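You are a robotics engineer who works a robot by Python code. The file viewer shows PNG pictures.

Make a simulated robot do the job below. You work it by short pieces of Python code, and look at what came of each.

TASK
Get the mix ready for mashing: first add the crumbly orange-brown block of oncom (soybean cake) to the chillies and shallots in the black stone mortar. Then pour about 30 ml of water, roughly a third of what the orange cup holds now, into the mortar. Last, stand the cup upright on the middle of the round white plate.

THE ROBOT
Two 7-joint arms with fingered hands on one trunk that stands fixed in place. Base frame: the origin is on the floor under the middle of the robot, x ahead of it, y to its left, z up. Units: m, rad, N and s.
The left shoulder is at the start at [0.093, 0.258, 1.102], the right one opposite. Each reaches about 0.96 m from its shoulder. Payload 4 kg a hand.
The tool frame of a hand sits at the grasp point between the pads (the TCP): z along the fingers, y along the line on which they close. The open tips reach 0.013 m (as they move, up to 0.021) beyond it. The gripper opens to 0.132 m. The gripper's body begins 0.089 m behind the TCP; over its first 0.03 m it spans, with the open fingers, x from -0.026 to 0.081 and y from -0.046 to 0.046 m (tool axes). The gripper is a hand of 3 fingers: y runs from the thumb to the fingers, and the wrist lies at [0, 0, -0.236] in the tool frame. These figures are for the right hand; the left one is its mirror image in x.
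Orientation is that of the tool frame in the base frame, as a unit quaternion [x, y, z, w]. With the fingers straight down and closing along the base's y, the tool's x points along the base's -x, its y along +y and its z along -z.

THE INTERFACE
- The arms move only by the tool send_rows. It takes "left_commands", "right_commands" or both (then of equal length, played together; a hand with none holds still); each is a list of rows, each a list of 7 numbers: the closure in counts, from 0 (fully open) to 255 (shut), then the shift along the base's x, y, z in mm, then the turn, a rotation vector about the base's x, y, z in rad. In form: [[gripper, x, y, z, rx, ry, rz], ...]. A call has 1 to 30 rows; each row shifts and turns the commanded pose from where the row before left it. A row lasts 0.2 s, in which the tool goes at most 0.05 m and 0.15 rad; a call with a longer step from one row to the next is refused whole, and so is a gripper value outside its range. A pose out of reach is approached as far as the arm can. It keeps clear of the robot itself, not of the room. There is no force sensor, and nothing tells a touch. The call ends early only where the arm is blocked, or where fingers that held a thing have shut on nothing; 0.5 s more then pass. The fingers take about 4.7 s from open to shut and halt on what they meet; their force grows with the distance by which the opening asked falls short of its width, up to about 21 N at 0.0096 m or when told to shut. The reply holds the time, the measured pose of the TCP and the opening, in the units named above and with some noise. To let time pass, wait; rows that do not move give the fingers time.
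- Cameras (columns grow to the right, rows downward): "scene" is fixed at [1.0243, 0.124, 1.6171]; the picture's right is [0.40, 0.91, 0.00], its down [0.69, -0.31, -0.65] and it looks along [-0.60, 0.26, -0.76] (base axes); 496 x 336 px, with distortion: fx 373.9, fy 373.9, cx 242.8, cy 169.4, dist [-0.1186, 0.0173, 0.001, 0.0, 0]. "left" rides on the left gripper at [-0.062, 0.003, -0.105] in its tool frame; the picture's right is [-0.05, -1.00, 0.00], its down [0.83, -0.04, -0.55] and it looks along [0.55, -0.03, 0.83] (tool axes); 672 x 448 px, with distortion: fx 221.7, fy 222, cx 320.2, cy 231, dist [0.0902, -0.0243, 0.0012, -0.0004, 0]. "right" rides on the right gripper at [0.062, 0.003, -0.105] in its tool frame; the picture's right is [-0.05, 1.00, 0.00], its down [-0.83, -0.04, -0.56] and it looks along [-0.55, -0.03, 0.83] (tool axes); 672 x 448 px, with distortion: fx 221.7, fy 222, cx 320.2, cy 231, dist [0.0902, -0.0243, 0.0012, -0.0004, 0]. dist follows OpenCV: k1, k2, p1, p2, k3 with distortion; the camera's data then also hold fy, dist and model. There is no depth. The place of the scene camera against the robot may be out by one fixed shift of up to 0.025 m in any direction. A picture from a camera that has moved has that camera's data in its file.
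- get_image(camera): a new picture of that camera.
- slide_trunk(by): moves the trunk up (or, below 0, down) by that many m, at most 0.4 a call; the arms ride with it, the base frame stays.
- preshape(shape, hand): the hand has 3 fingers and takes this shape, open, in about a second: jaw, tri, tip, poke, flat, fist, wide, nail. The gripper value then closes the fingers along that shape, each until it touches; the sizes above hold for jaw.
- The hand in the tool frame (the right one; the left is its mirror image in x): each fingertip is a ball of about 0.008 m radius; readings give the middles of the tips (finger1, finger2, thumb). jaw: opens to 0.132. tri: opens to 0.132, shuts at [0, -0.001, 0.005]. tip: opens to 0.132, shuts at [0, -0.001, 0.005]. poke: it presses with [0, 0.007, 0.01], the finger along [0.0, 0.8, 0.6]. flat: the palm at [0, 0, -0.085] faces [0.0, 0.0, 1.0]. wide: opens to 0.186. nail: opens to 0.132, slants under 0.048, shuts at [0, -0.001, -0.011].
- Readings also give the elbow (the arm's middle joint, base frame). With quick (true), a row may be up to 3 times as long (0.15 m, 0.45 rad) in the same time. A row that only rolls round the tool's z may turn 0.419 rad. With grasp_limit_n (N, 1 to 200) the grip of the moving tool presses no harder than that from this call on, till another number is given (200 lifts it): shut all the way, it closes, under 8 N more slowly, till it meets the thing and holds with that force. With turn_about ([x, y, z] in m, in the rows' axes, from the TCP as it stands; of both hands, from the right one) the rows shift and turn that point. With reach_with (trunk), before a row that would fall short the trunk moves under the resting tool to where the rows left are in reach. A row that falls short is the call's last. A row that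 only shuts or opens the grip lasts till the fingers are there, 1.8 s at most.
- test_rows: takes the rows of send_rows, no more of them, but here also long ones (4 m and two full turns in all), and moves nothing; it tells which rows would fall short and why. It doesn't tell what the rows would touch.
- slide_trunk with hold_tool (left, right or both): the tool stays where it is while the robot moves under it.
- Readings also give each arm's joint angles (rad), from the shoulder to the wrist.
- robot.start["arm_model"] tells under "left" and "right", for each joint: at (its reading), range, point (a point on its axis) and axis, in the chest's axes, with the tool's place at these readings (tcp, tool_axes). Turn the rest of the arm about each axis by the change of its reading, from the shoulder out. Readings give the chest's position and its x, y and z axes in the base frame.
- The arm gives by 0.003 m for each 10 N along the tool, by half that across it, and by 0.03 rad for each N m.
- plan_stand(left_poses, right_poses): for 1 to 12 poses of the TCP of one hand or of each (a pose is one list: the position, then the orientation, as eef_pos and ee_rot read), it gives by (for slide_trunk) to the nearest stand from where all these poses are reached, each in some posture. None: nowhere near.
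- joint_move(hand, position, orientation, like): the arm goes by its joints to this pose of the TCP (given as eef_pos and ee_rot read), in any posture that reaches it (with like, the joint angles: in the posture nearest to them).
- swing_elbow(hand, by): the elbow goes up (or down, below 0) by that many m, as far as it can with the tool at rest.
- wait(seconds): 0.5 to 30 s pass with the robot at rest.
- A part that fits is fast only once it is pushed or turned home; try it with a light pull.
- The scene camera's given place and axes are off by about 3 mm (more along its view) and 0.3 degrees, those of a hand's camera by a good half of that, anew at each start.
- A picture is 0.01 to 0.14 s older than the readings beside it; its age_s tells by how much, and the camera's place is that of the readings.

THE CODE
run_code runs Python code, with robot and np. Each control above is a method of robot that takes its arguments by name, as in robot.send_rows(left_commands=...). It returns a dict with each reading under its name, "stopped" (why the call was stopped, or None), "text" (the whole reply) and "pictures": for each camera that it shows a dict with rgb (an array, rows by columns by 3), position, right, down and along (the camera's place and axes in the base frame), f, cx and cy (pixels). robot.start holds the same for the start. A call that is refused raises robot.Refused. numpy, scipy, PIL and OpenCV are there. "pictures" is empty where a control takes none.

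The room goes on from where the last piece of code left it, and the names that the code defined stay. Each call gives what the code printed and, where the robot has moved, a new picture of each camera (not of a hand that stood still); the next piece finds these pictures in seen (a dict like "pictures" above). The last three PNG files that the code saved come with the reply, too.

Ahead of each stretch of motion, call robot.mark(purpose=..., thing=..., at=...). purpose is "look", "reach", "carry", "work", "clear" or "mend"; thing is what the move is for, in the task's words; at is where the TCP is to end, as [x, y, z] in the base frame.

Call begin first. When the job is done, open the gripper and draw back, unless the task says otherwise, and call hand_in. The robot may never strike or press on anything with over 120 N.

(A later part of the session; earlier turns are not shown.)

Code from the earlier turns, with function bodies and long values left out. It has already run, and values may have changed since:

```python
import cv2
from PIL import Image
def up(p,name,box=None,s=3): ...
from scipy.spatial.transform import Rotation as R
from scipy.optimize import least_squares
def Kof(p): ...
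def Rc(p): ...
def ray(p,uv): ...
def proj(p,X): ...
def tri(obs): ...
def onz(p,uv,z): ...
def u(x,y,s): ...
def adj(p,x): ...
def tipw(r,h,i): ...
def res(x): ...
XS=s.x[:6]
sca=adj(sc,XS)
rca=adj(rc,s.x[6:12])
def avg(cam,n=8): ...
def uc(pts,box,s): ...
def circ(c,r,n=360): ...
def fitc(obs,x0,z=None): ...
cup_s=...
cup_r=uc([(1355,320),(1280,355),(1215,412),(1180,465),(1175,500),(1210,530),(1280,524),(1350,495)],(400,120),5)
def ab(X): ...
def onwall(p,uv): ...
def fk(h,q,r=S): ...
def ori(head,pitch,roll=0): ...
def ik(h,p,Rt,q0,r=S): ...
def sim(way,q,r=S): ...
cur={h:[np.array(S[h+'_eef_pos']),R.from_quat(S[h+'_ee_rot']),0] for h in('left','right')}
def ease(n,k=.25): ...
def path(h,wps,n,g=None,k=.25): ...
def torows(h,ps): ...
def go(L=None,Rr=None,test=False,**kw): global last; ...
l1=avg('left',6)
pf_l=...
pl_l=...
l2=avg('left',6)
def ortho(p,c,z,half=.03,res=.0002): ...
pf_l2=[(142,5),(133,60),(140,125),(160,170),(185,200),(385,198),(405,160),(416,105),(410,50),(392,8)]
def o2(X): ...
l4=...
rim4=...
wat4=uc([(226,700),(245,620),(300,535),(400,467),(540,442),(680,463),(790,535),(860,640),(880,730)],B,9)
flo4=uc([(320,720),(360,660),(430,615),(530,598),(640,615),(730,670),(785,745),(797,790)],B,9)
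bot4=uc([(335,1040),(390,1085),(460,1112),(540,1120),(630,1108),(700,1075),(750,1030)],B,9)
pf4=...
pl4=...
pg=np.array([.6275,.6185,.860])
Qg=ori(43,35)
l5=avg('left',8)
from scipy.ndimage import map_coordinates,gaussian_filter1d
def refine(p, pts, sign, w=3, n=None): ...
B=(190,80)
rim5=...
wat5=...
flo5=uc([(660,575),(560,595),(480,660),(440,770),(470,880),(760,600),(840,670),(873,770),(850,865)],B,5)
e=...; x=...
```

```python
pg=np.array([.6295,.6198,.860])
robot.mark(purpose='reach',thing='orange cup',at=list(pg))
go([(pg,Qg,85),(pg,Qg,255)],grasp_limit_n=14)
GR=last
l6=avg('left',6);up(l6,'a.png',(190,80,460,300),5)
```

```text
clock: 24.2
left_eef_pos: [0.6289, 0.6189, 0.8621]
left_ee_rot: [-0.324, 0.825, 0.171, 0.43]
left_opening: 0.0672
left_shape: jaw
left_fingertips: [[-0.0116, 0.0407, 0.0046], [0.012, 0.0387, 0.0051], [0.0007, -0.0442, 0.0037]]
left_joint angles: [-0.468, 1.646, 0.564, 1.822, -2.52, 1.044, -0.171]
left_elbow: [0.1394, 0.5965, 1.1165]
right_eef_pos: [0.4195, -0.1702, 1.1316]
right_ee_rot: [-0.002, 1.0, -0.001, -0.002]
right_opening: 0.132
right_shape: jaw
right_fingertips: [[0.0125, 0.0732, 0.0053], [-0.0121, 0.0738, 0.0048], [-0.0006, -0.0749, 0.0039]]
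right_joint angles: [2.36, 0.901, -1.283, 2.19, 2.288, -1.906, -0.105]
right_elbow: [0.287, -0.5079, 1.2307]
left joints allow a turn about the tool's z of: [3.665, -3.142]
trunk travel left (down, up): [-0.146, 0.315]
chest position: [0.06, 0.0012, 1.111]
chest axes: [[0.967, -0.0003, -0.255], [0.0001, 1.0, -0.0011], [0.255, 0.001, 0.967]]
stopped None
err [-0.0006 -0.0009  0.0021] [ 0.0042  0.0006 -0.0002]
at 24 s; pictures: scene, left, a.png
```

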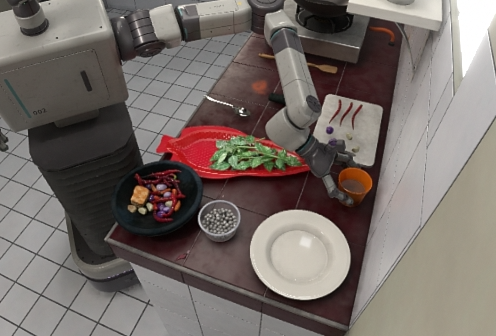

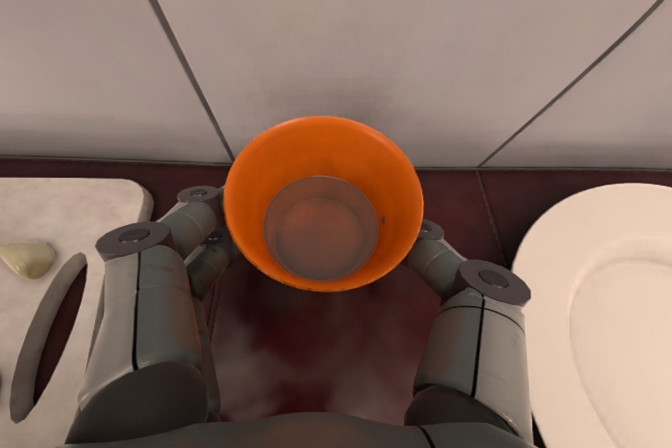

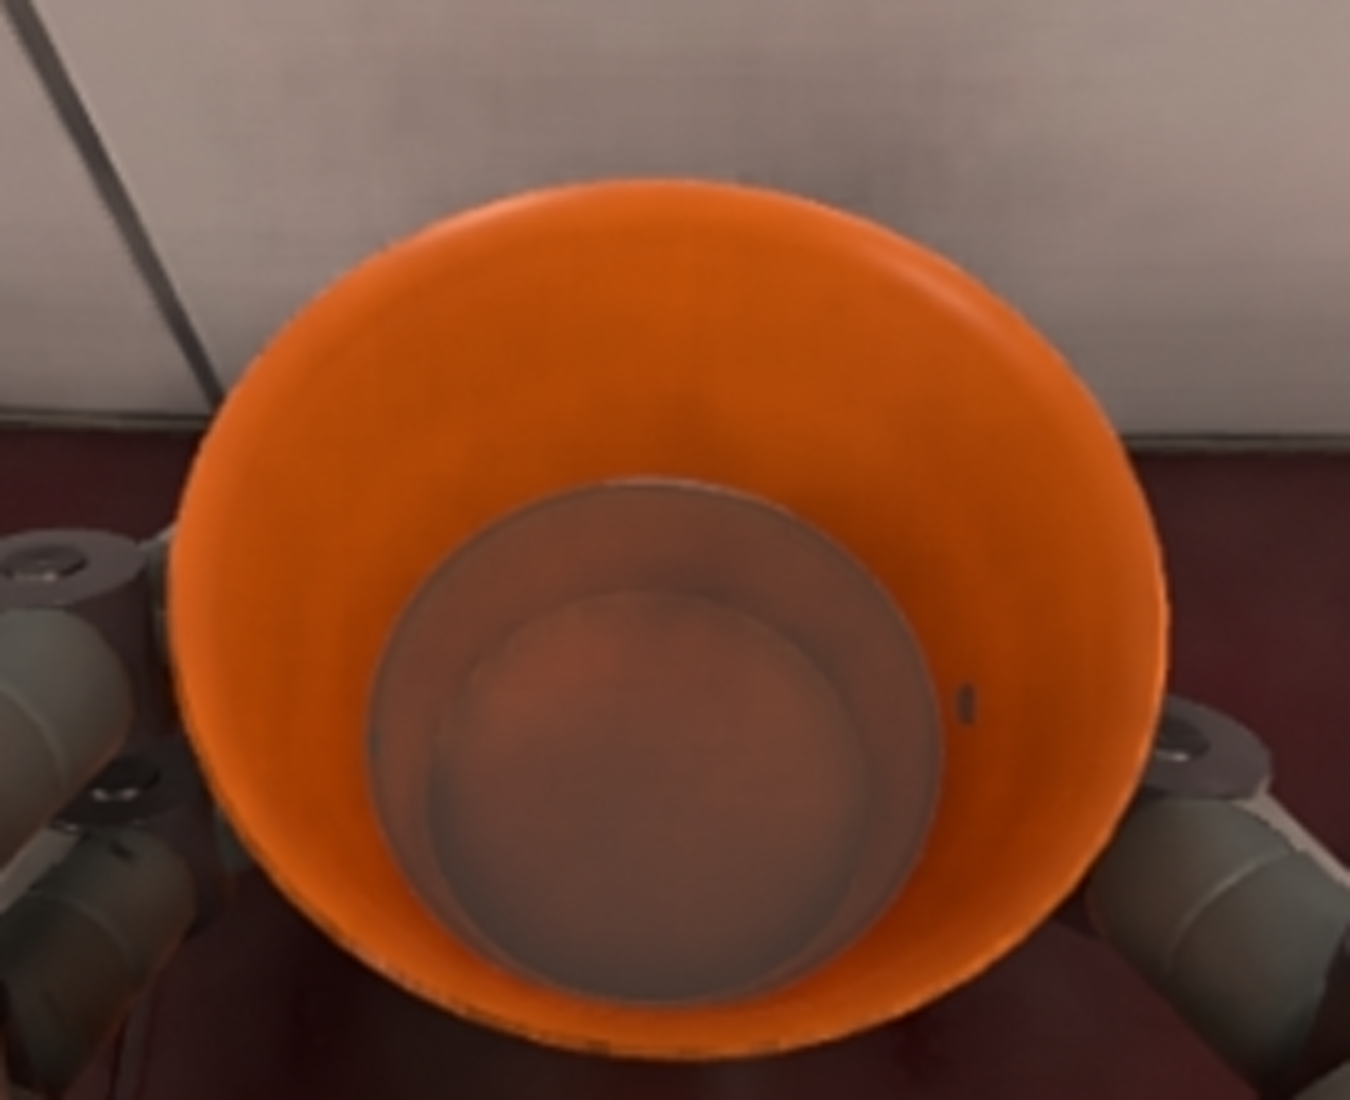

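```python
robot.mark(purpose='carry',thing='orange cup',at=[.61,.575,.95])
go(path('left',[([.626,.614,.90],ori(43,35)),([.61,.575,.95],ori(33,35))],8,k=.4))
l7=avg('left',6);up(l7,'a.png',(190,80,460,300),5)
RO=.0429
def rimpose(p,guess,x0):
    pts=refine(p,guess,-1,w=10);pts=refine(p,pts,-1,w=2)
    ds=np.array([ray(p,uv)[1] for uv in pts]);o=p['position']
    def f(x):
        n=R.from_rotvec([x[3],x[4],0]).apply([0,0,1]);t=((x[:3]-o)@n)/(ds@n)
        return (np.linalg.norm(o+ds*t[:,None]-x[:3],axis=1)-RO)*1e4
    s=least_squares(f,x0,loss='soft_l1');return s.x[:3],R.from_rotvec([s.x[3],s.x[4],0]).apply([0,0,1]),np.std(s.fun)/1e4,pts
def intool(r,c,n):
    Q=R.from_quat(r['left_ee_rot']);return Q.inv().apply(c-r['left_eef_pos']),Q.inv().apply(n)
print(rimpose(l5,rim5,[.63,.62,.89,0,0])[:3])
c,n,e,rim6=rimpose(l6,rim5,[.63,.62,.89,0,0]);print(c,n,e,intool(GR,c,n))
c,n,e,rim7=rimpose(l7,rim6,[.61,.575,.98,0,0]);print(c,n,e,intool(last,c,n))
```

```text
clock: 26.3
left_eef_pos: [0.6074, 0.5743, 0.9519]
left_ee_rot: [-0.253, 0.85, 0.132, 0.443]
left_opening: 0.0666
left_shape: jaw
left_fingertips: [[-0.0116, 0.0407, 0.0046], [0.012, 0.0387, 0.0051], [0.0007, -0.0442, 0.0037]]
left_joint angles: [-0.325, 1.391, 0.75, 1.998, -2.405, 1.171, -0.606]
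left_elbow: [0.0885, 0.5965, 1.0589]
right_eef_pos: [0.4193, -0.1701, 1.1313]
right_ee_rot: [-0.002, 1.0, -0.001, -0.003]
right_opening: 0.132
right_shape: jaw
right_fingertips: [[0.0125, 0.0732, 0.0053], [-0.0121, 0.0738, 0.0048], [-0.0006, -0.0749, 0.0039]]
right_joint angles: [2.354, 0.902, -1.286, 2.194, 2.283, -1.902, -0.108]
right_elbow: [0.2881, -0.5077, 1.2289]
left joints allow a turn about the tool's z of: [2.443, -4.363]
trunk travel left (down, up): [-0.146, 0.315]
chest position: [0.0567, 0.0026, 1.1119]
chest axes: [[0.9676, -0.0002, -0.2524], [-0.0001, 1.0, -0.0011], [0.2524, 0.0011, 0.9676]]
stopped None
err [-0.0026 -0.0007  0.0019] [ 0.0008 -0.0007  0.0028]
(array([0.6308, 0.6214, 0.8898]), array([-0.0005, -0.0045,  1.    ]), np.float64(5.2160476755613e-05))
[0.6303 0.6212 0.8901] [-0.0017 -0.0012  1.    ] 5.1448693485917576e-05 (array([-0.0244,  0.0008, -0.0139]), array([-0.8193,  0.0038, -0.5733]))
[0.6105 0.5759 0.9789] [-0.0164 -0.0084  0.9998] 5.873599063888497e-05 (array([-0.0241, -0.0003, -0.0126]), array([-0.8091,  0.0022, -0.5876]))
at 26 s; pictures: scene, left, a.png
```

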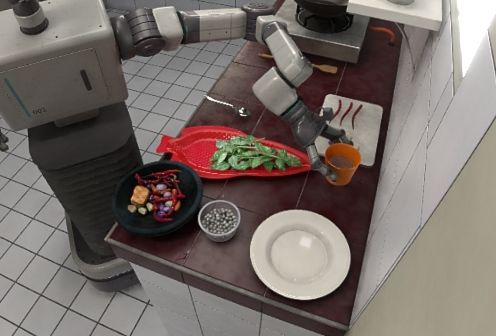

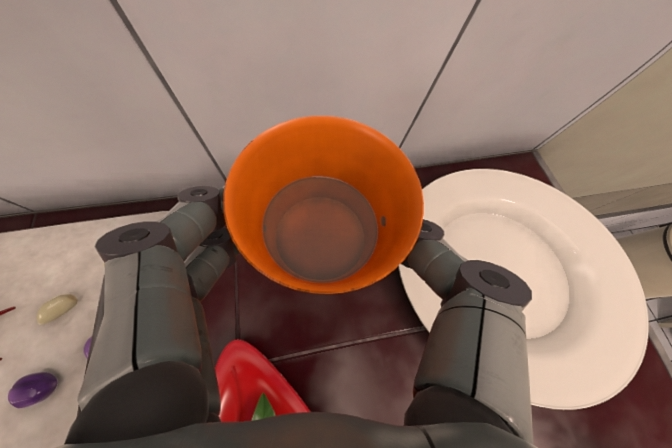

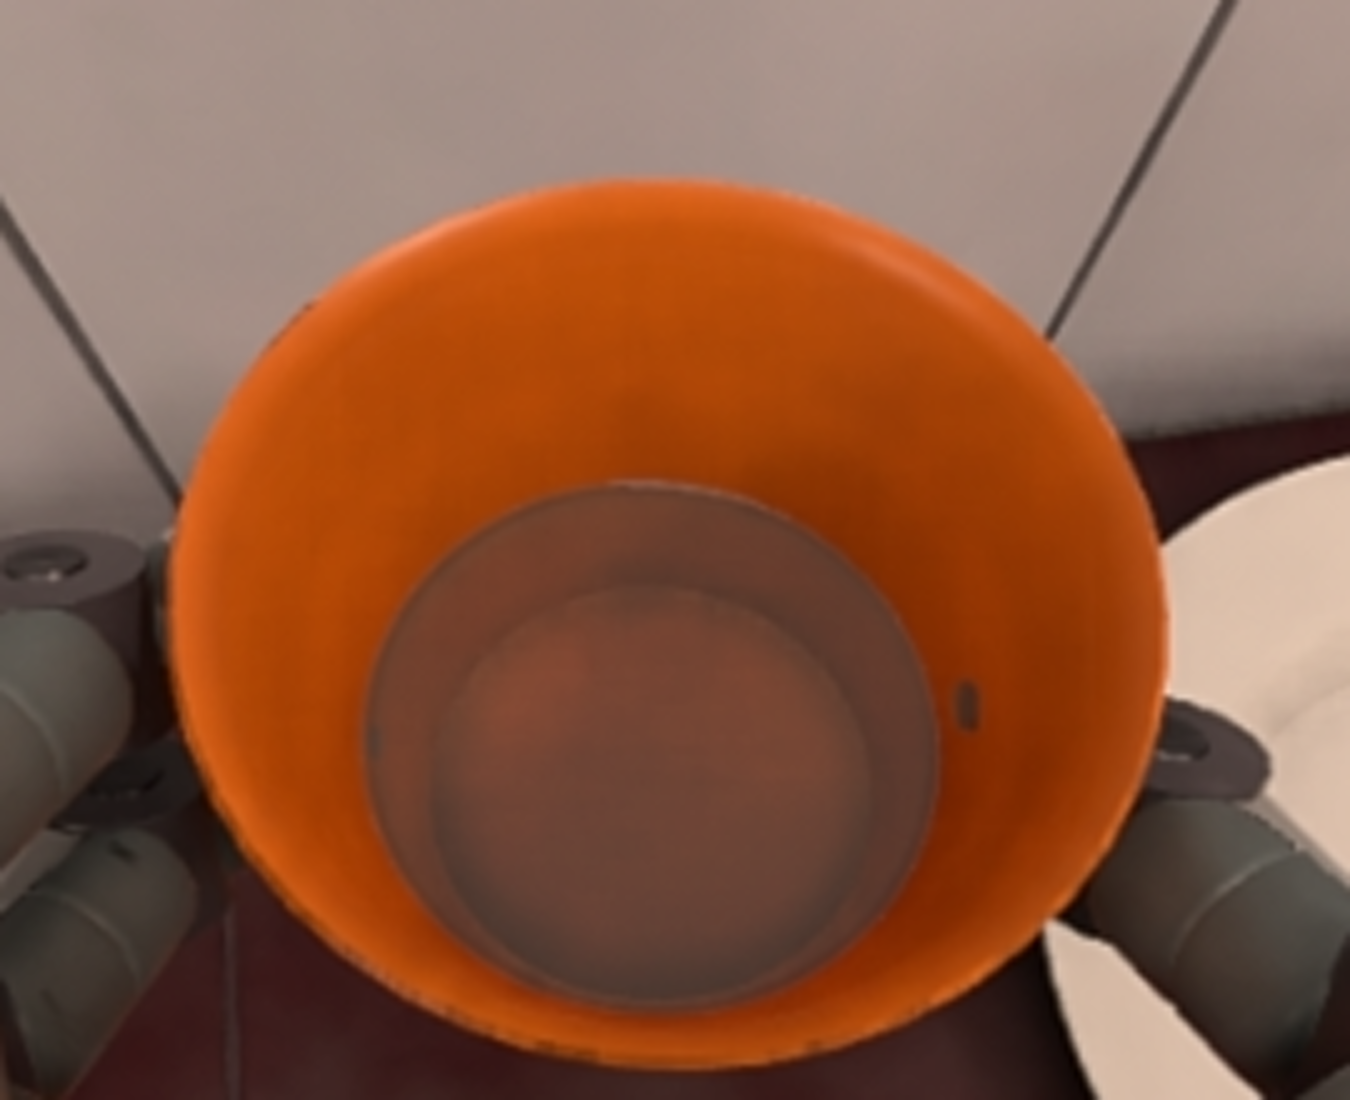

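```python
def prof(z):return np.interp(z,[-.07,-.0575,-.0366,-.005,0],[.028,.0298,.0339,.0395,.0415])
def vol(tilt,h0,zf):
    # plane passes the axis at h0 (below rim), cup tilted by tilt
    z=np.linspace(zf,0,600);r=prof(z);x=np.clip((z-h0)/max(np.tan(np.radians(tilt)),1e-6)/r,-1,1)
    return np.mean(r*r*(np.arccos(x)-x*np.sqrt(1-x*x)))*-zf*1e6
for zf in(-.0575,-.066):
    print(zf,vol(0,-.0366,zf),[(t,round(vol(t,-.0415*np.tan(np.radians(t)),zf))) for t in range(38,68,2)])
cT,nT=intool(last,c,n)
fT=np.array([nT[2],0,-nT[0]]);fT/=np.linalg.norm(fT)
lipT=cT+RO*fT;print(lipT)
HD=-50
def pourpose(tilt,lip):
    Q=ori(HD,36+tilt);return np.array(lip)-Q.apply(lipT),Q
def lowest(tilt):
    t=np.radians(tilt);return -(.069*np.cos(t)-(RO-.031)*np.sin(t))
for t in(20,25,30,40,45,50,55,60):print(t,lowest(t))
pp,QQ=pourpose(25,[.468,.168,.96]);print(pp)
L=path('left',[([.565,.40,.975],ori(-12,36)),([.49,.27,.97],ori(-42,46)),(pp,QQ)],19)
t=go(L,test=True)
if 'short' not in t:
    robot.mark(purpose='carry',thing='orange cup',at=list(pp))
    go(L)
    l8=avg('left',6);up(l8,'a.png',(190,80,460,300),5)
    c,n,e,rim8=rimpose(l8,rim7,np.r_[pp+QQ.apply(cT),np.radians(25)*np.array([-np.sin(np.radians(HD)),np.cos(np.radians(HD))])]);print(c,n,np.degrees(np.arccos(n[2])),e,intool(last,c,n))
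```

```text
-0.0575 66.64339606905139 [(38, 90), (40, 82), (42, 74), (44, 66), (46, 59), (48, 53), (50, 47), (52, 41), (54, 36), (56, 31), (58, 26), (60, 22), (62, 18), (64, 15), (66, 12)]
-0.066 89.31337876875634 [(38, 112), (40, 104), (42, 96), (44, 88), (46, 79), (48, 71), (50, 63), (52, 56), (54, 49), (56, 42), (58, 36), (60, 31), (62, 25), (64, 21), (66, 16)]
[-0.0493 -0.0003  0.0221]
20 -0.060768751128652224
25 -0.05750607999081452
30 -0.05380575286112628
40 -0.045207894019939666
45 -0.04037579720575187
50 -0.03523641619525538
55 -0.029828864781183188
60 -0.02419429769496519
[0.4336 0.2095 0.9554]
max step 32.4256079598176 0.11451794354108968
every row is in reach
left fingertips at the last pose, as now bent (base frame): [[0.472, 0.225, 0.96], [0.457, 0.24, 0.948], [0.4, 0.179, 0.955]]
clock: 31.0
left_eef_pos: [0.4331, 0.209, 0.9582]
left_ee_rot: [0.407, 0.877, -0.108, 0.229]
left_opening: 0.0666
left_shape: jaw
left_fingertips: [[-0.0116, 0.0407, 0.0046], [0.012, 0.0387, 0.0051], [0.0007, -0.0442, 0.0037]]
left_joint angles: [-0.319, 1.621, 0.771, 2.374, -1.386, 1.162, -1.599]
left_elbow: [0.1356, 0.5942, 1.1214]
right_eef_pos: [0.4194, -0.1707, 1.1316]
right_ee_rot: [-0.002, 1.0, -0.001, -0.002]
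right_opening: 0.132
right_shape: jaw
right_fingertips: [[0.0125, 0.0732, 0.0053], [-0.0121, 0.0738, 0.0048], [-0.0006, -0.0749, 0.0039]]
right_joint angles: [2.36, 0.901, -1.281, 2.189, 2.288, -1.906, -0.105]
right_elbow: [0.2929, -0.5041, 1.2294]
left joints allow a turn about the tool's z of: [1.396, -4.538]
trunk travel left (down, up): [-0.146, 0.315]
chest position: [0.0593, 0.0002, 1.1097]
chest axes: [[0.9668, -0.0002, -0.2555], [0.0, 1.0, -0.0006], [0.2555, 0.0006, 0.9668]]
stopped None
err [-0.0005 -0.0005  0.0028] [-0.0066 -0.0016  0.0029]
[0.4392 0.1988 0.9819] [ 0.2817 -0.3276  0.9019] 25.596512533857318 0.00017911709737682732 (array([-0.0218, -0.002 , -0.0149]), array([-0.8186,  0.0013, -0.5744]))
at 31 s; pictures: scene, left, a.png
```

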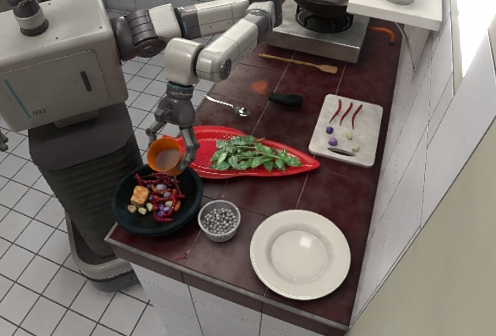

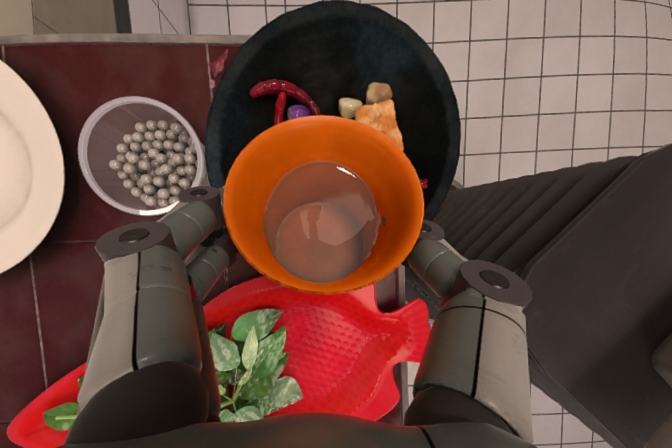

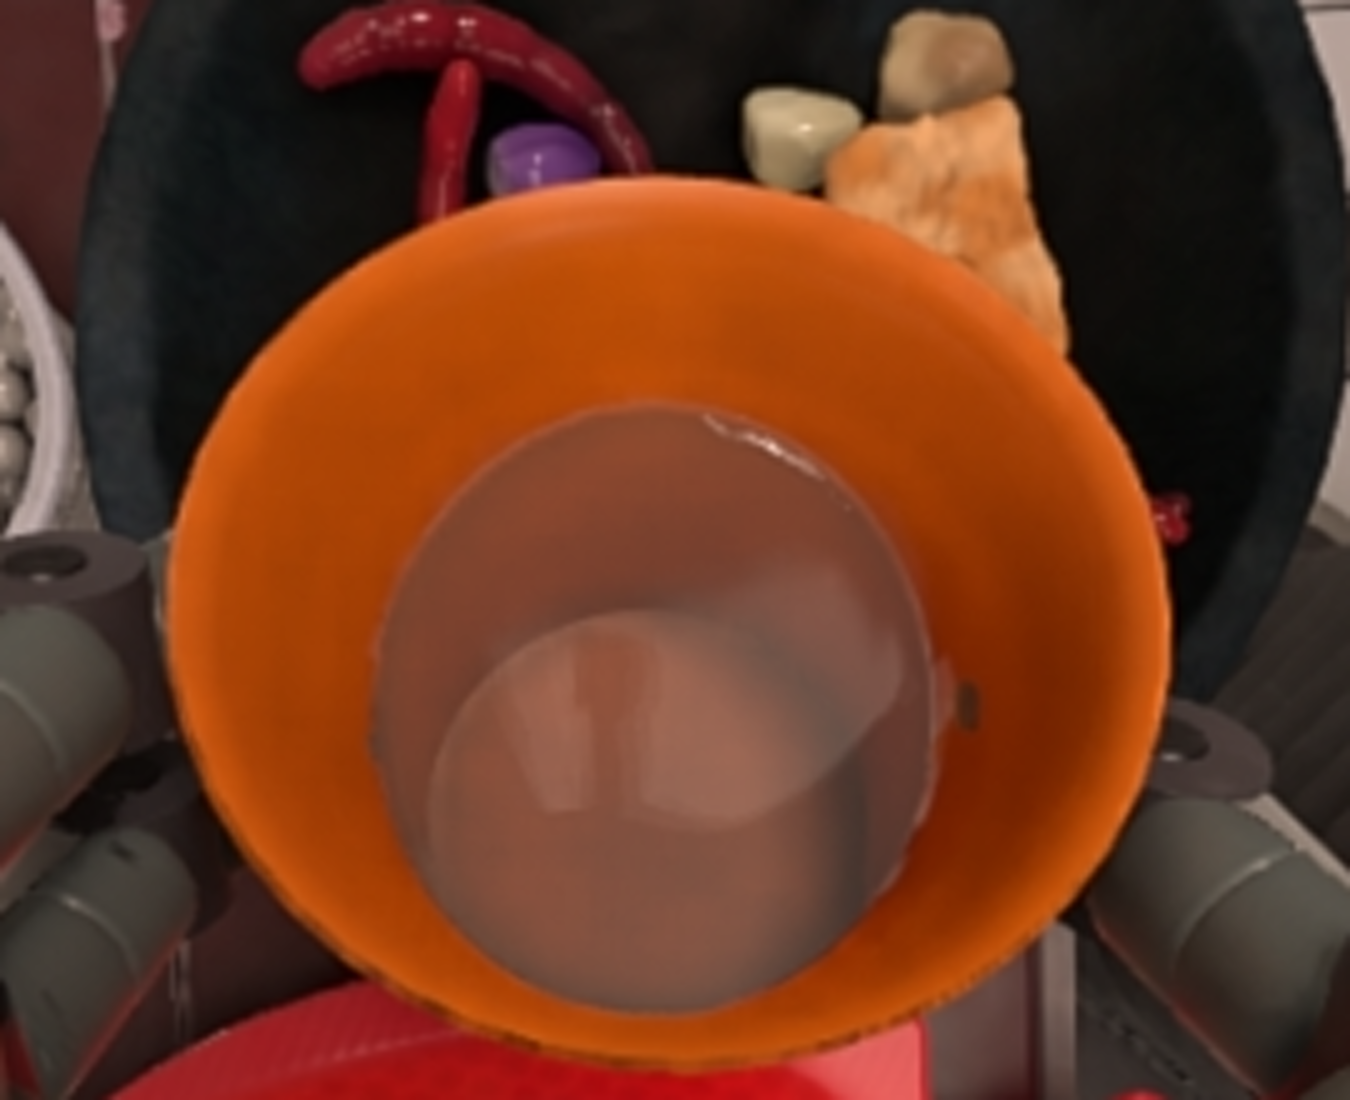

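```python
def tiltpath(t0,t1,z0,z1,n,k=.35):
    return [(*pourpose(t0+(t1-t0)*s,[.466,.168,z0+(z1-z0)*s]),255) for s in ease(n,k)]
def look(guess,tilt,n=6):
    p=avg('left',n)
    c,nn,e,pts=rimpose(p,guess,np.r_[cur['left'][0]+cur['left'][1].apply(cT),np.radians(tilt)*np.array([-np.sin(np.radians(HD)),np.cos(np.radians(HD))])])
    print('rim',c,nn,'tilt',np.degrees(np.arccos(nn[2])),e,'cam',Rc(p)@(c-p['position']),Rc(p)@nn)
    return p,c,nn
c7,n7,_,_=rimpose(l7,rim6,[.61,.575,.98,0,0]);print(Rc(l7)@(c7-l7['position']),Rc(l7)@n7)
c8,n8=c,n;print(Rc(l8)@(c8-l8['position']),Rc(l8)@n8)
L=tiltpath(25,41,.96,.937,7)
robot.mark(purpose='work',thing='pour water from the orange cup into the mortar',at=list(L[-1][0]))
go(L)
l9,c9,n9=look(rim7,41);up(l9,'a.png',(190,80,460,300),5)
up(avg('scene',4),'b.png',(100,120,215,245),8)
up(avg('right',4),'c.png',(440,20,672,230),5)
```

```text
[ 0.002  -0.0172  0.0976] [ 0.0397 -0.346  -0.9374]
[ 0.002  -0.0178  0.0973] [ 0.0409 -0.3604 -0.9319]
clock: 33.0
left_eef_pos: [0.4304, 0.2084, 0.9513]
left_ee_rot: [0.42, 0.901, -0.048, 0.103]
left_opening: 0.0666
left_shape: jaw
left_fingertips: [[-0.0116, 0.0407, 0.0046], [0.012, 0.0387, 0.0051], [0.0007, -0.0442, 0.0037]]
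left_joint angles: [-0.394, 1.937, 0.824, 2.26, -1.274, 1.265, -1.513]
left_elbow: [0.1942, 0.5677, 1.202]
right_eef_pos: [0.4192, -0.1707, 1.1316]
right_ee_rot: [-0.002, 1.0, -0.001, -0.002]
right_opening: 0.132
right_shape: jaw
right_fingertips: [[0.0125, 0.0732, 0.0053], [-0.0121, 0.0738, 0.0048], [-0.0006, -0.0749, 0.0039]]
right_joint angles: [2.358, 0.901, -1.283, 2.192, 2.286, -1.904, -0.105]
right_elbow: [0.2884, -0.5062, 1.2299]
left joints allow a turn about the tool's z of: [1.396, -4.887]
trunk travel left (down, up): [-0.146, 0.315]
chest position: [0.0588, 0.0013, 1.1104]
chest axes: [[0.9672, -0.0002, -0.2542], [0.0, 1.0, -0.0006], [0.2542, 0.0006, 0.9672]]
stopped None
err [-0.0017 -0.0004  0.0038] [-0.0006 -0.0005  0.0003]
rim [0.4426 0.1938 0.9702] [ 0.4338 -0.5078  0.7443] tilt 41.89862000464102 0.0002075894148881851 cam [ 0.002  -0.0178  0.0974] [ 0.0378 -0.3602 -0.9321]
at 34 s; pictures: scene, left, a.png, b.png, c.png
```

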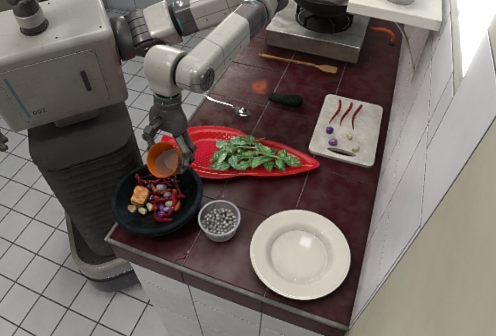

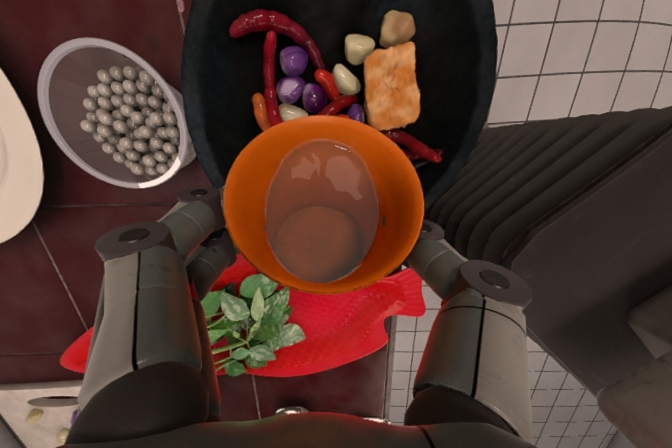

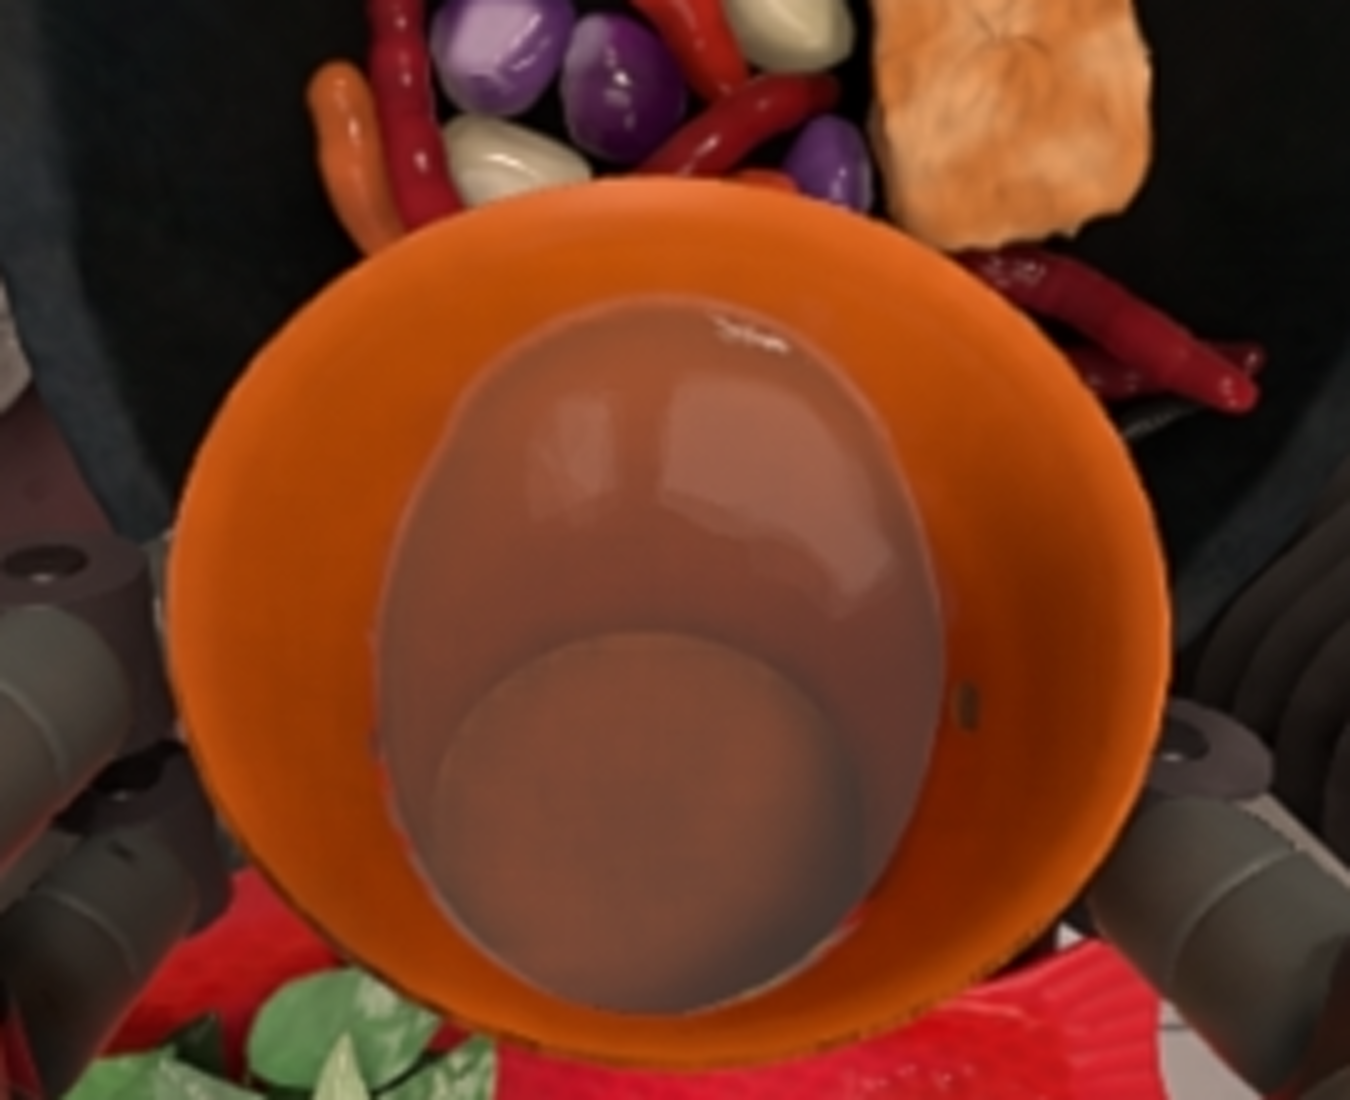

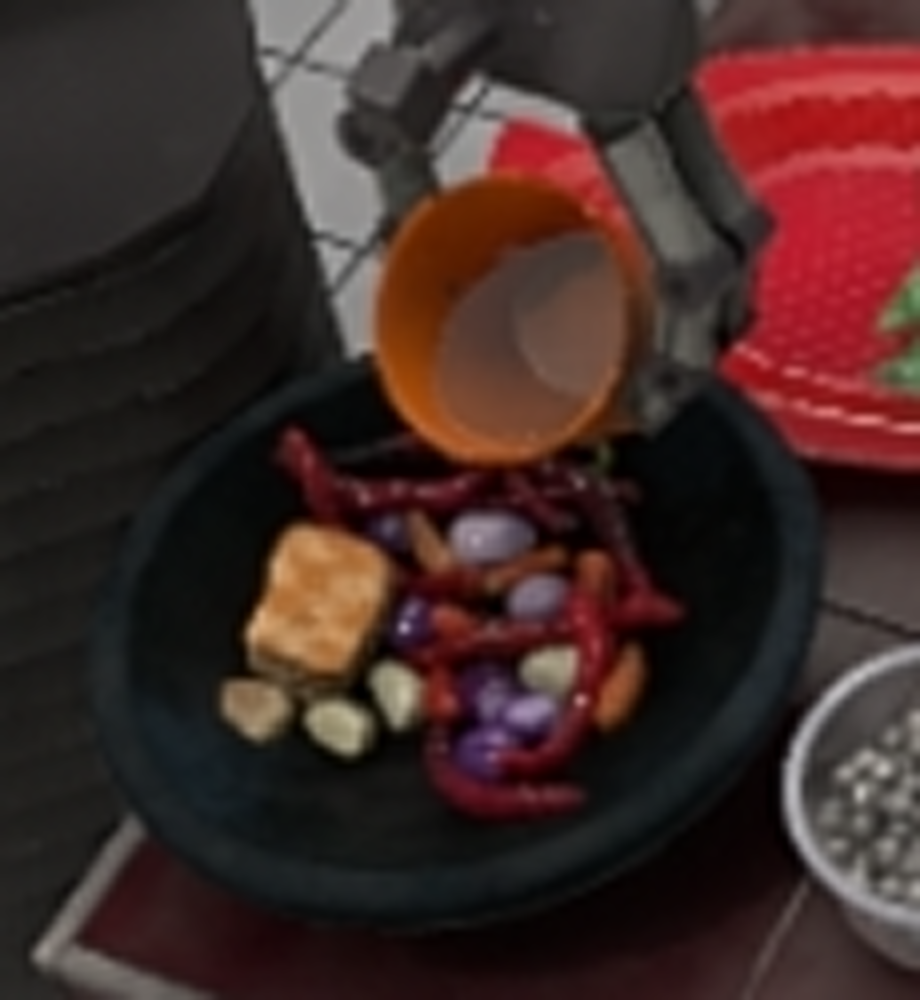

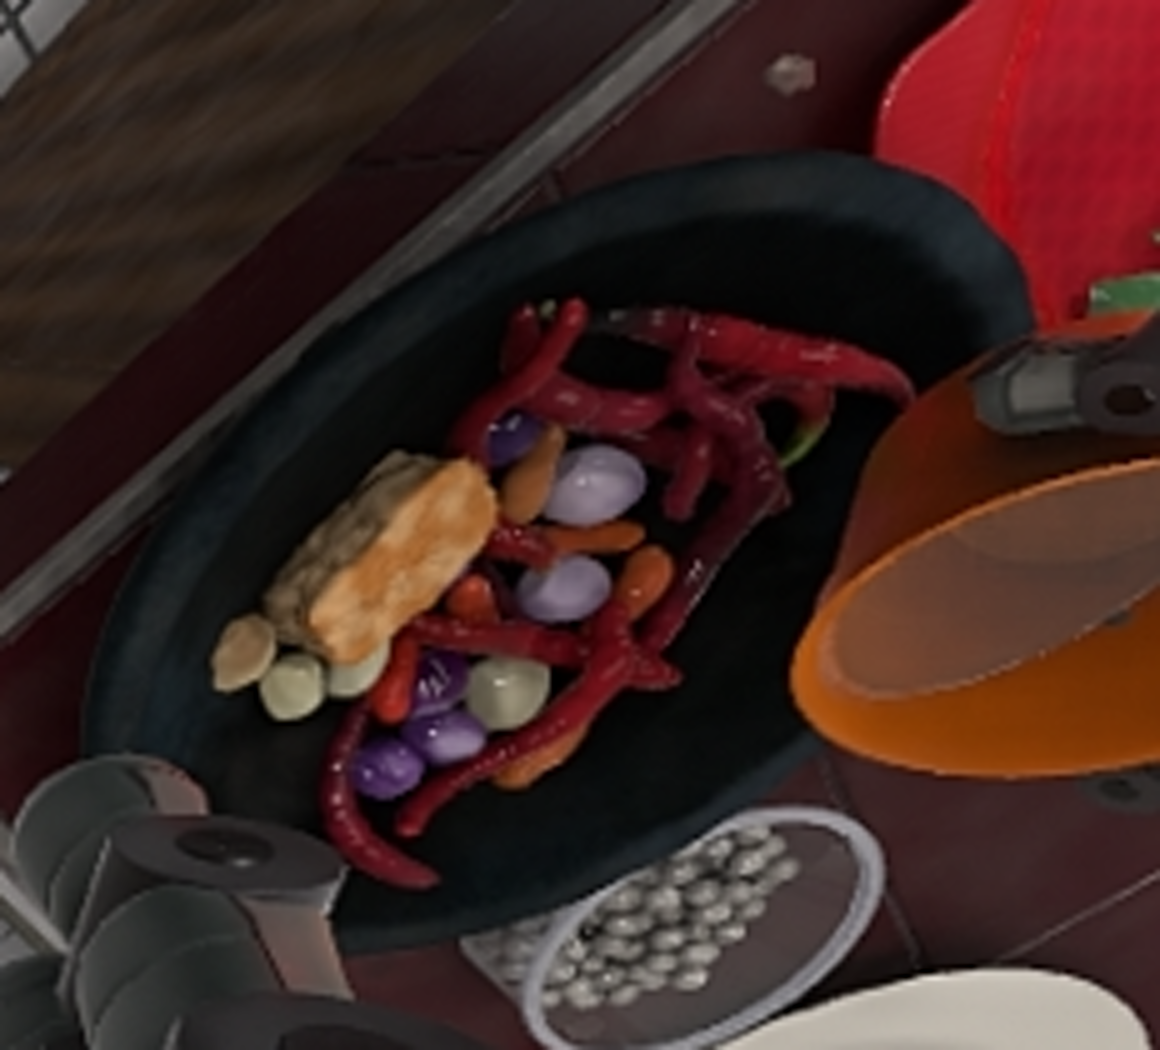

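```python
cC,nC=Rc(l7)@(c7-l7['position']),Rc(l7)@n7
def cupof(p):return p['position']+Rc(p).T@cC,Rc(p).T@nC
B=(190,80)
w7=refine(l7,refine(l7,wat5,1,w=8),1,w=2)
w8=refine(l8,uc([(650,402),(490,460),(400,600),(372,720),(420,880),(530,985),(660,1015),(800,970),(910,850),(937,700),(890,540),(790,440)],B,5),1)
w9=refine(l9,uc([(660,295),(520,335),(420,480),(378,680),(410,850),(520,980),(660,1016),(800,965),(910,830),(945,650),(905,450),(800,330)],B,5),1)
def wres(p,pts,h0,pf):
    c,n=cupof(p);zw=(c+n*h0)[2];X=np.array([onz(p,uv,zw) for uv in pts])-c
    z=X@n;r=np.linalg.norm(X-np.outer(z,n),axis=1);return r-pf(z),z,r
def f(x):
    pf=lambda z:x[0]+x[1]*(z+.036)+x[2]*(z+.036)**2
    return np.concatenate([wres(p,w,h,pf)[0] for p,w,h in zip((l7,l8,l9),(w7,w8,w9),x[3:])])*3e3
s=least_squares(f,[.034,.17,0,-.036,-.036,-.036],loss='soft_l1',x_scale=[.001,.01,1,.001,.001,.001]);print(s.x,np.std(s.fun)/3e3)
for p,w,h in zip((l7,l8,l9),(w7,w8,w9),s.x[3:]):
    c,n=cupof(p);t=np.degrees(np.arccos(n[2]));_,z,r=wres(p,w,h,prof)
    s2=least_squares(lambda x:wres(p,w,x[0],prof)[0]*1e3,[-.036]);_,z2,r2=wres(p,w,s2.x[0],prof)
    print(t,z.min(),z.max(),r[z.argmin()],r[z.argmax()],'| fixed prof',s2.x,np.std(s2.fun),z2.min(),z2.max(),vol(t,s2.x[0],-.066))
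```

```text
[ 0.0345  0.0981 -0.5807 -0.0378 -0.0404 -0.0405] 0.0003452996757760179
1.2280982157223639 -0.03838751695959874 -0.03712388623713156 0.0341864852677851 0.03419099182602506 | fixed prof [-0.0367] 0.4660382978969241 -0.03729945651439347 -0.03604692754632058 89.13998247873013
24.71554526325188 -0.05517816675273197 -0.024045569998492035 0.032043226709616936 0.035595960252164986 | fixed prof [-0.0398] 1.1696083694757056 -0.05455608695163863 -0.02356119402714926 80.56621973480196
41.03469889020962 -0.06702393597188969 -0.008438212731692086 0.030639012475235036 0.03686362587904826 | fixed prof [-0.0418] 1.508555155111971 -0.0682019428181353 -0.00916362079784071 79.44847138327447
at 34 s; pictures: none, as the robot has not moved
```

```python
l9=avg('left',6);r9=avg('right',6);s9=adj(avg('scene',6),XS)
w9=refine(l9,w9,1,w=2)
c,n=cupof(l9);print(c,n,np.degrees(np.arccos(n[2])))
# outline of the cup in the earlier side view
for pt in uc([(180,725),(210,790),(240,860),(270,930),(300,995),(905,795),(870,850),(835,905),(795,970)],(260,95),9):
    o,d=ray(l4,pt);cc=np.array([.6302,.6208]);t=((cc-o[:2])@d[:2])/(d[:2]@d[:2]);X=o+t*d;print('outer',round(X[2]-.8895,4),round(np.linalg.norm(X[:2]-cc),4))
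def ring(c,n,r,m=200):
    a=np.cross(n,[0,0,1.]);a/=np.linalg.norm(a);b=np.cross(n,a);t=np.linspace(0,2*np.pi,m);return c+r*(np.outer(np.cos(t),a)+np.outer(np.sin(t),b))
def overlay(p,box,s,curves,name):
    im=cv2.resize(p['rgb'][box[1]:box[3],box[0]:box[2]],None,fx=s,fy=s,interpolation=cv2.INTER_CUBIC)
    for X,col in curves:cv2.polylines(im,[((proj(p,X)-box[:2]+.5)*s).astype(np.int32)],True,col,1)
    Image.fromarray(im).save(name)
cv=[(ring(c,n,RO),(255,255,255))]+[(np.array([onz(l9,uv,(c+n*h)[2]) for uv in w9]),col) for h,col in((-.036,(0,255,0)),(-.042,(0,200,255)))]
overlay(r9,(585,70,672,190),10,cv,'a.png');overlay(s9,(138,133,195,185),18,cv,'b.png')
```

```text
[0.4422 0.1942 0.9702] [ 0.4241 -0.5007  0.7546] 41.007483416436386
outer -0.0292 0.0382
outer -0.0415 0.0366
outer -0.0564 0.035
outer -0.0733 0.0331
outer -0.0915 0.0308
outer -0.0323 0.0375
outer -0.0439 0.0361
outer -0.0569 0.0345
outer -0.0741 0.0324
at 34 s; pictures: a.png, b.png
```

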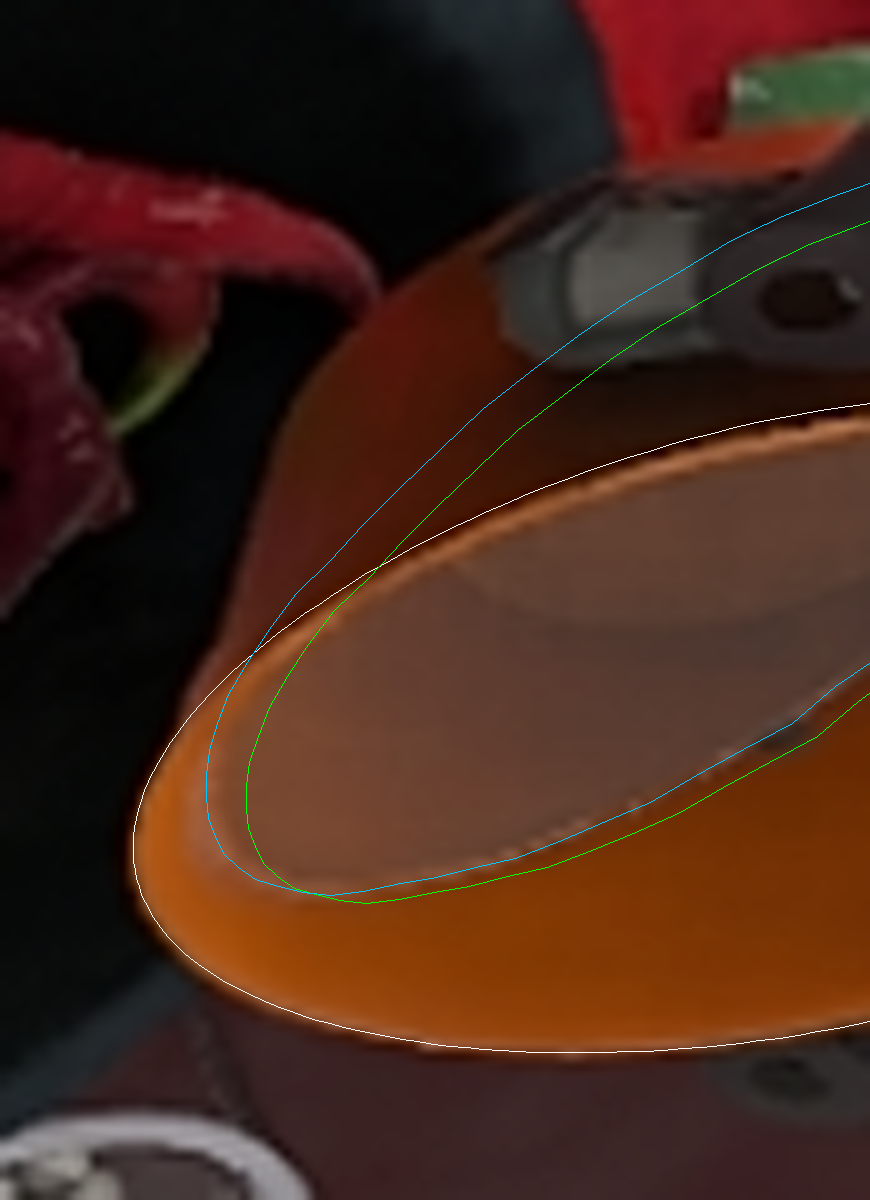

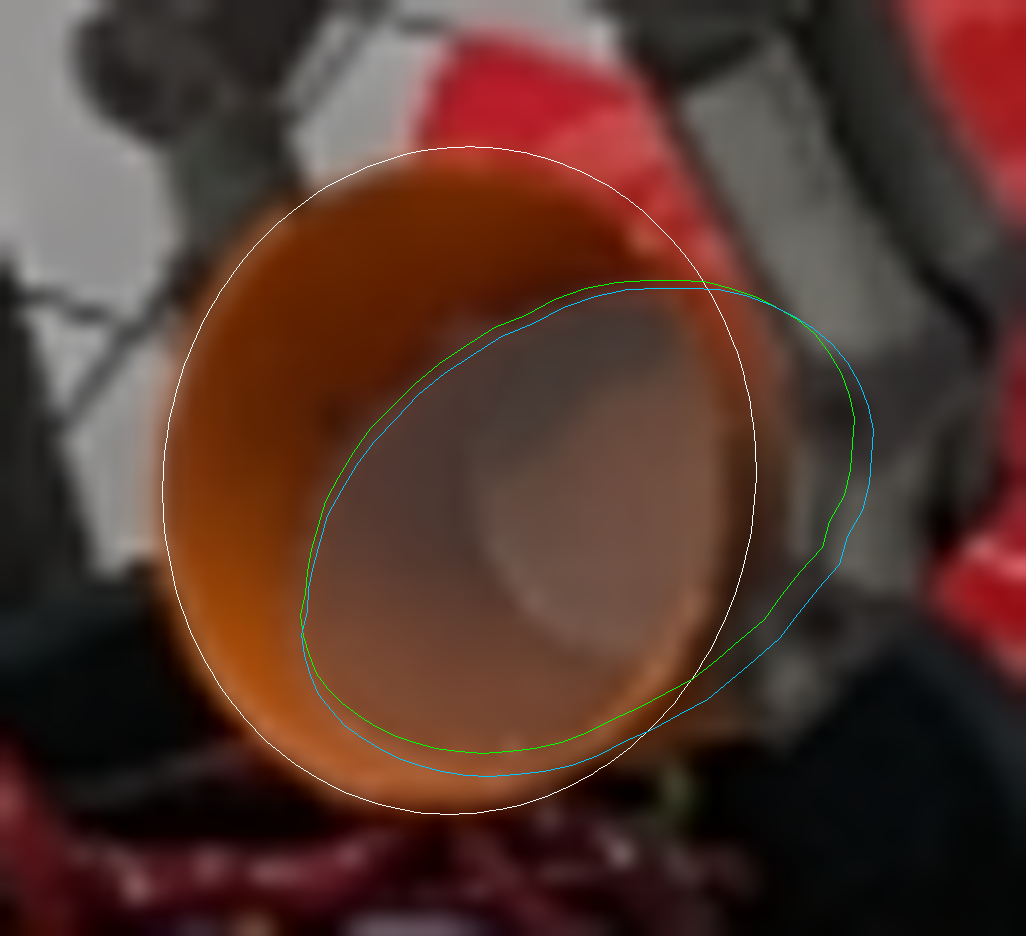

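```python
def prof(z):return np.interp(z,[-.075,-.068,-.04,-.008,0],[.0299,.0307,.0341,.0372,.0395])
ZF=-.068
def level(p,w):
    c,n=cupof(p);t=np.degrees(np.arccos(n[2]))
    _,z,r=wres(p,w,-.04-(max(t,45)-45)*.0015,prof);w=w[(z>-.064)&(z<-.008)]
    s2=least_squares(lambda x:wres(p,w,x[0],prof)[0]*3e3,[-.04],loss='soft_l1',x_scale=.001)
    return t,s2.x[0],vol(t,s2.x[0],ZF),np.std(s2.fun)/3
for p,w in((l7,w7),(l8,w8),(l9,w9)):print(level(p,w))
for RL in(.038,.040,.0415):print(RL,[(t,round(vol(t,-RL*np.tan(np.radians(t)),ZF))) for t in range(42,60,2)])
L=tiltpath(41,50,.937,.928,8)
robot.mark(purpose='work',thing='pour water from the orange cup into the mortar',at=list(L[-1][0]))
go(L)
l10=avg('left',2);up(l10,'a.png',(190,40,460,300),5)
up(avg('right',2),'c.png',(440,20,672,230),5)
```

```text
(np.float64(1.2280982157223639), np.float64(-0.03771306298725591), np.float64(100.83720754768753), np.float64(0.37599739184015973))
(np.float64(24.71554526325188), np.float64(-0.04039402980818999), np.float64(92.43397401741885), np.float64(0.3285092543778743))
(np.float64(41.007483416436386), np.float64(-0.04070805314829041), np.float64(94.9297263428267), np.float64(0.3462204451411666))
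0.038 [(42, 120), (44, 111), (46, 102), (48, 93), (50, 85), (52, 77), (54, 69), (56, 62), (58, 55)]
0.04 [(42, 113), (44, 104), (46, 95), (48, 86), (50, 77), (52, 69), (54, 62), (56, 54), (58, 47)]
0.0415 [(42, 108), (44, 98), (46, 89), (48, 80), (50, 72), (52, 64), (54, 56), (56, 49), (58, 43)]
clock: 35.4
left_eef_pos: [0.4319, 0.2062, 0.9495]
left_ee_rot: [0.421, 0.906, -0.013, 0.035]
left_opening: 0.0666
left_shape: jaw
left_fingertips: [[-0.0116, 0.0407, 0.0046], [0.012, 0.0387, 0.0051], [0.0007, -0.0442, 0.0037]]
left_joint angles: [-0.421, 2.101, 0.829, 2.183, -1.203, 1.328, -1.491]
left_elbow: [0.228, 0.5387, 1.2415]
right_eef_pos: [0.4194, -0.1708, 1.1312]
right_ee_rot: [-0.002, 1.0, -0.001, -0.002]
right_opening: 0.132
right_shape: jaw
right_fingertips: [[0.0125, 0.0732, 0.0053], [-0.0121, 0.0738, 0.0048], [-0.0006, -0.0749, 0.0039]]
right_joint angles: [2.358, 0.901, -1.283, 2.192, 2.286, -1.904, -0.105]
right_elbow: [0.2884, -0.5062, 1.2299]
left joints allow a turn about the tool's z of: [1.571, -4.712]
trunk travel left (down, up): [-0.146, 0.315]
chest position: [0.059, -0.0011, 1.111]
chest axes: [[0.9671, 0.0, -0.2545], [0.0, 1.0, 0.0], [0.2545, 0.0, 0.9671]]
stopped None
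err [-0.0017 -0.0009  0.0029] [ 0.0002 -0.0075  0.0029]
at 36 s; pictures: scene, left, a.png, c.png
```

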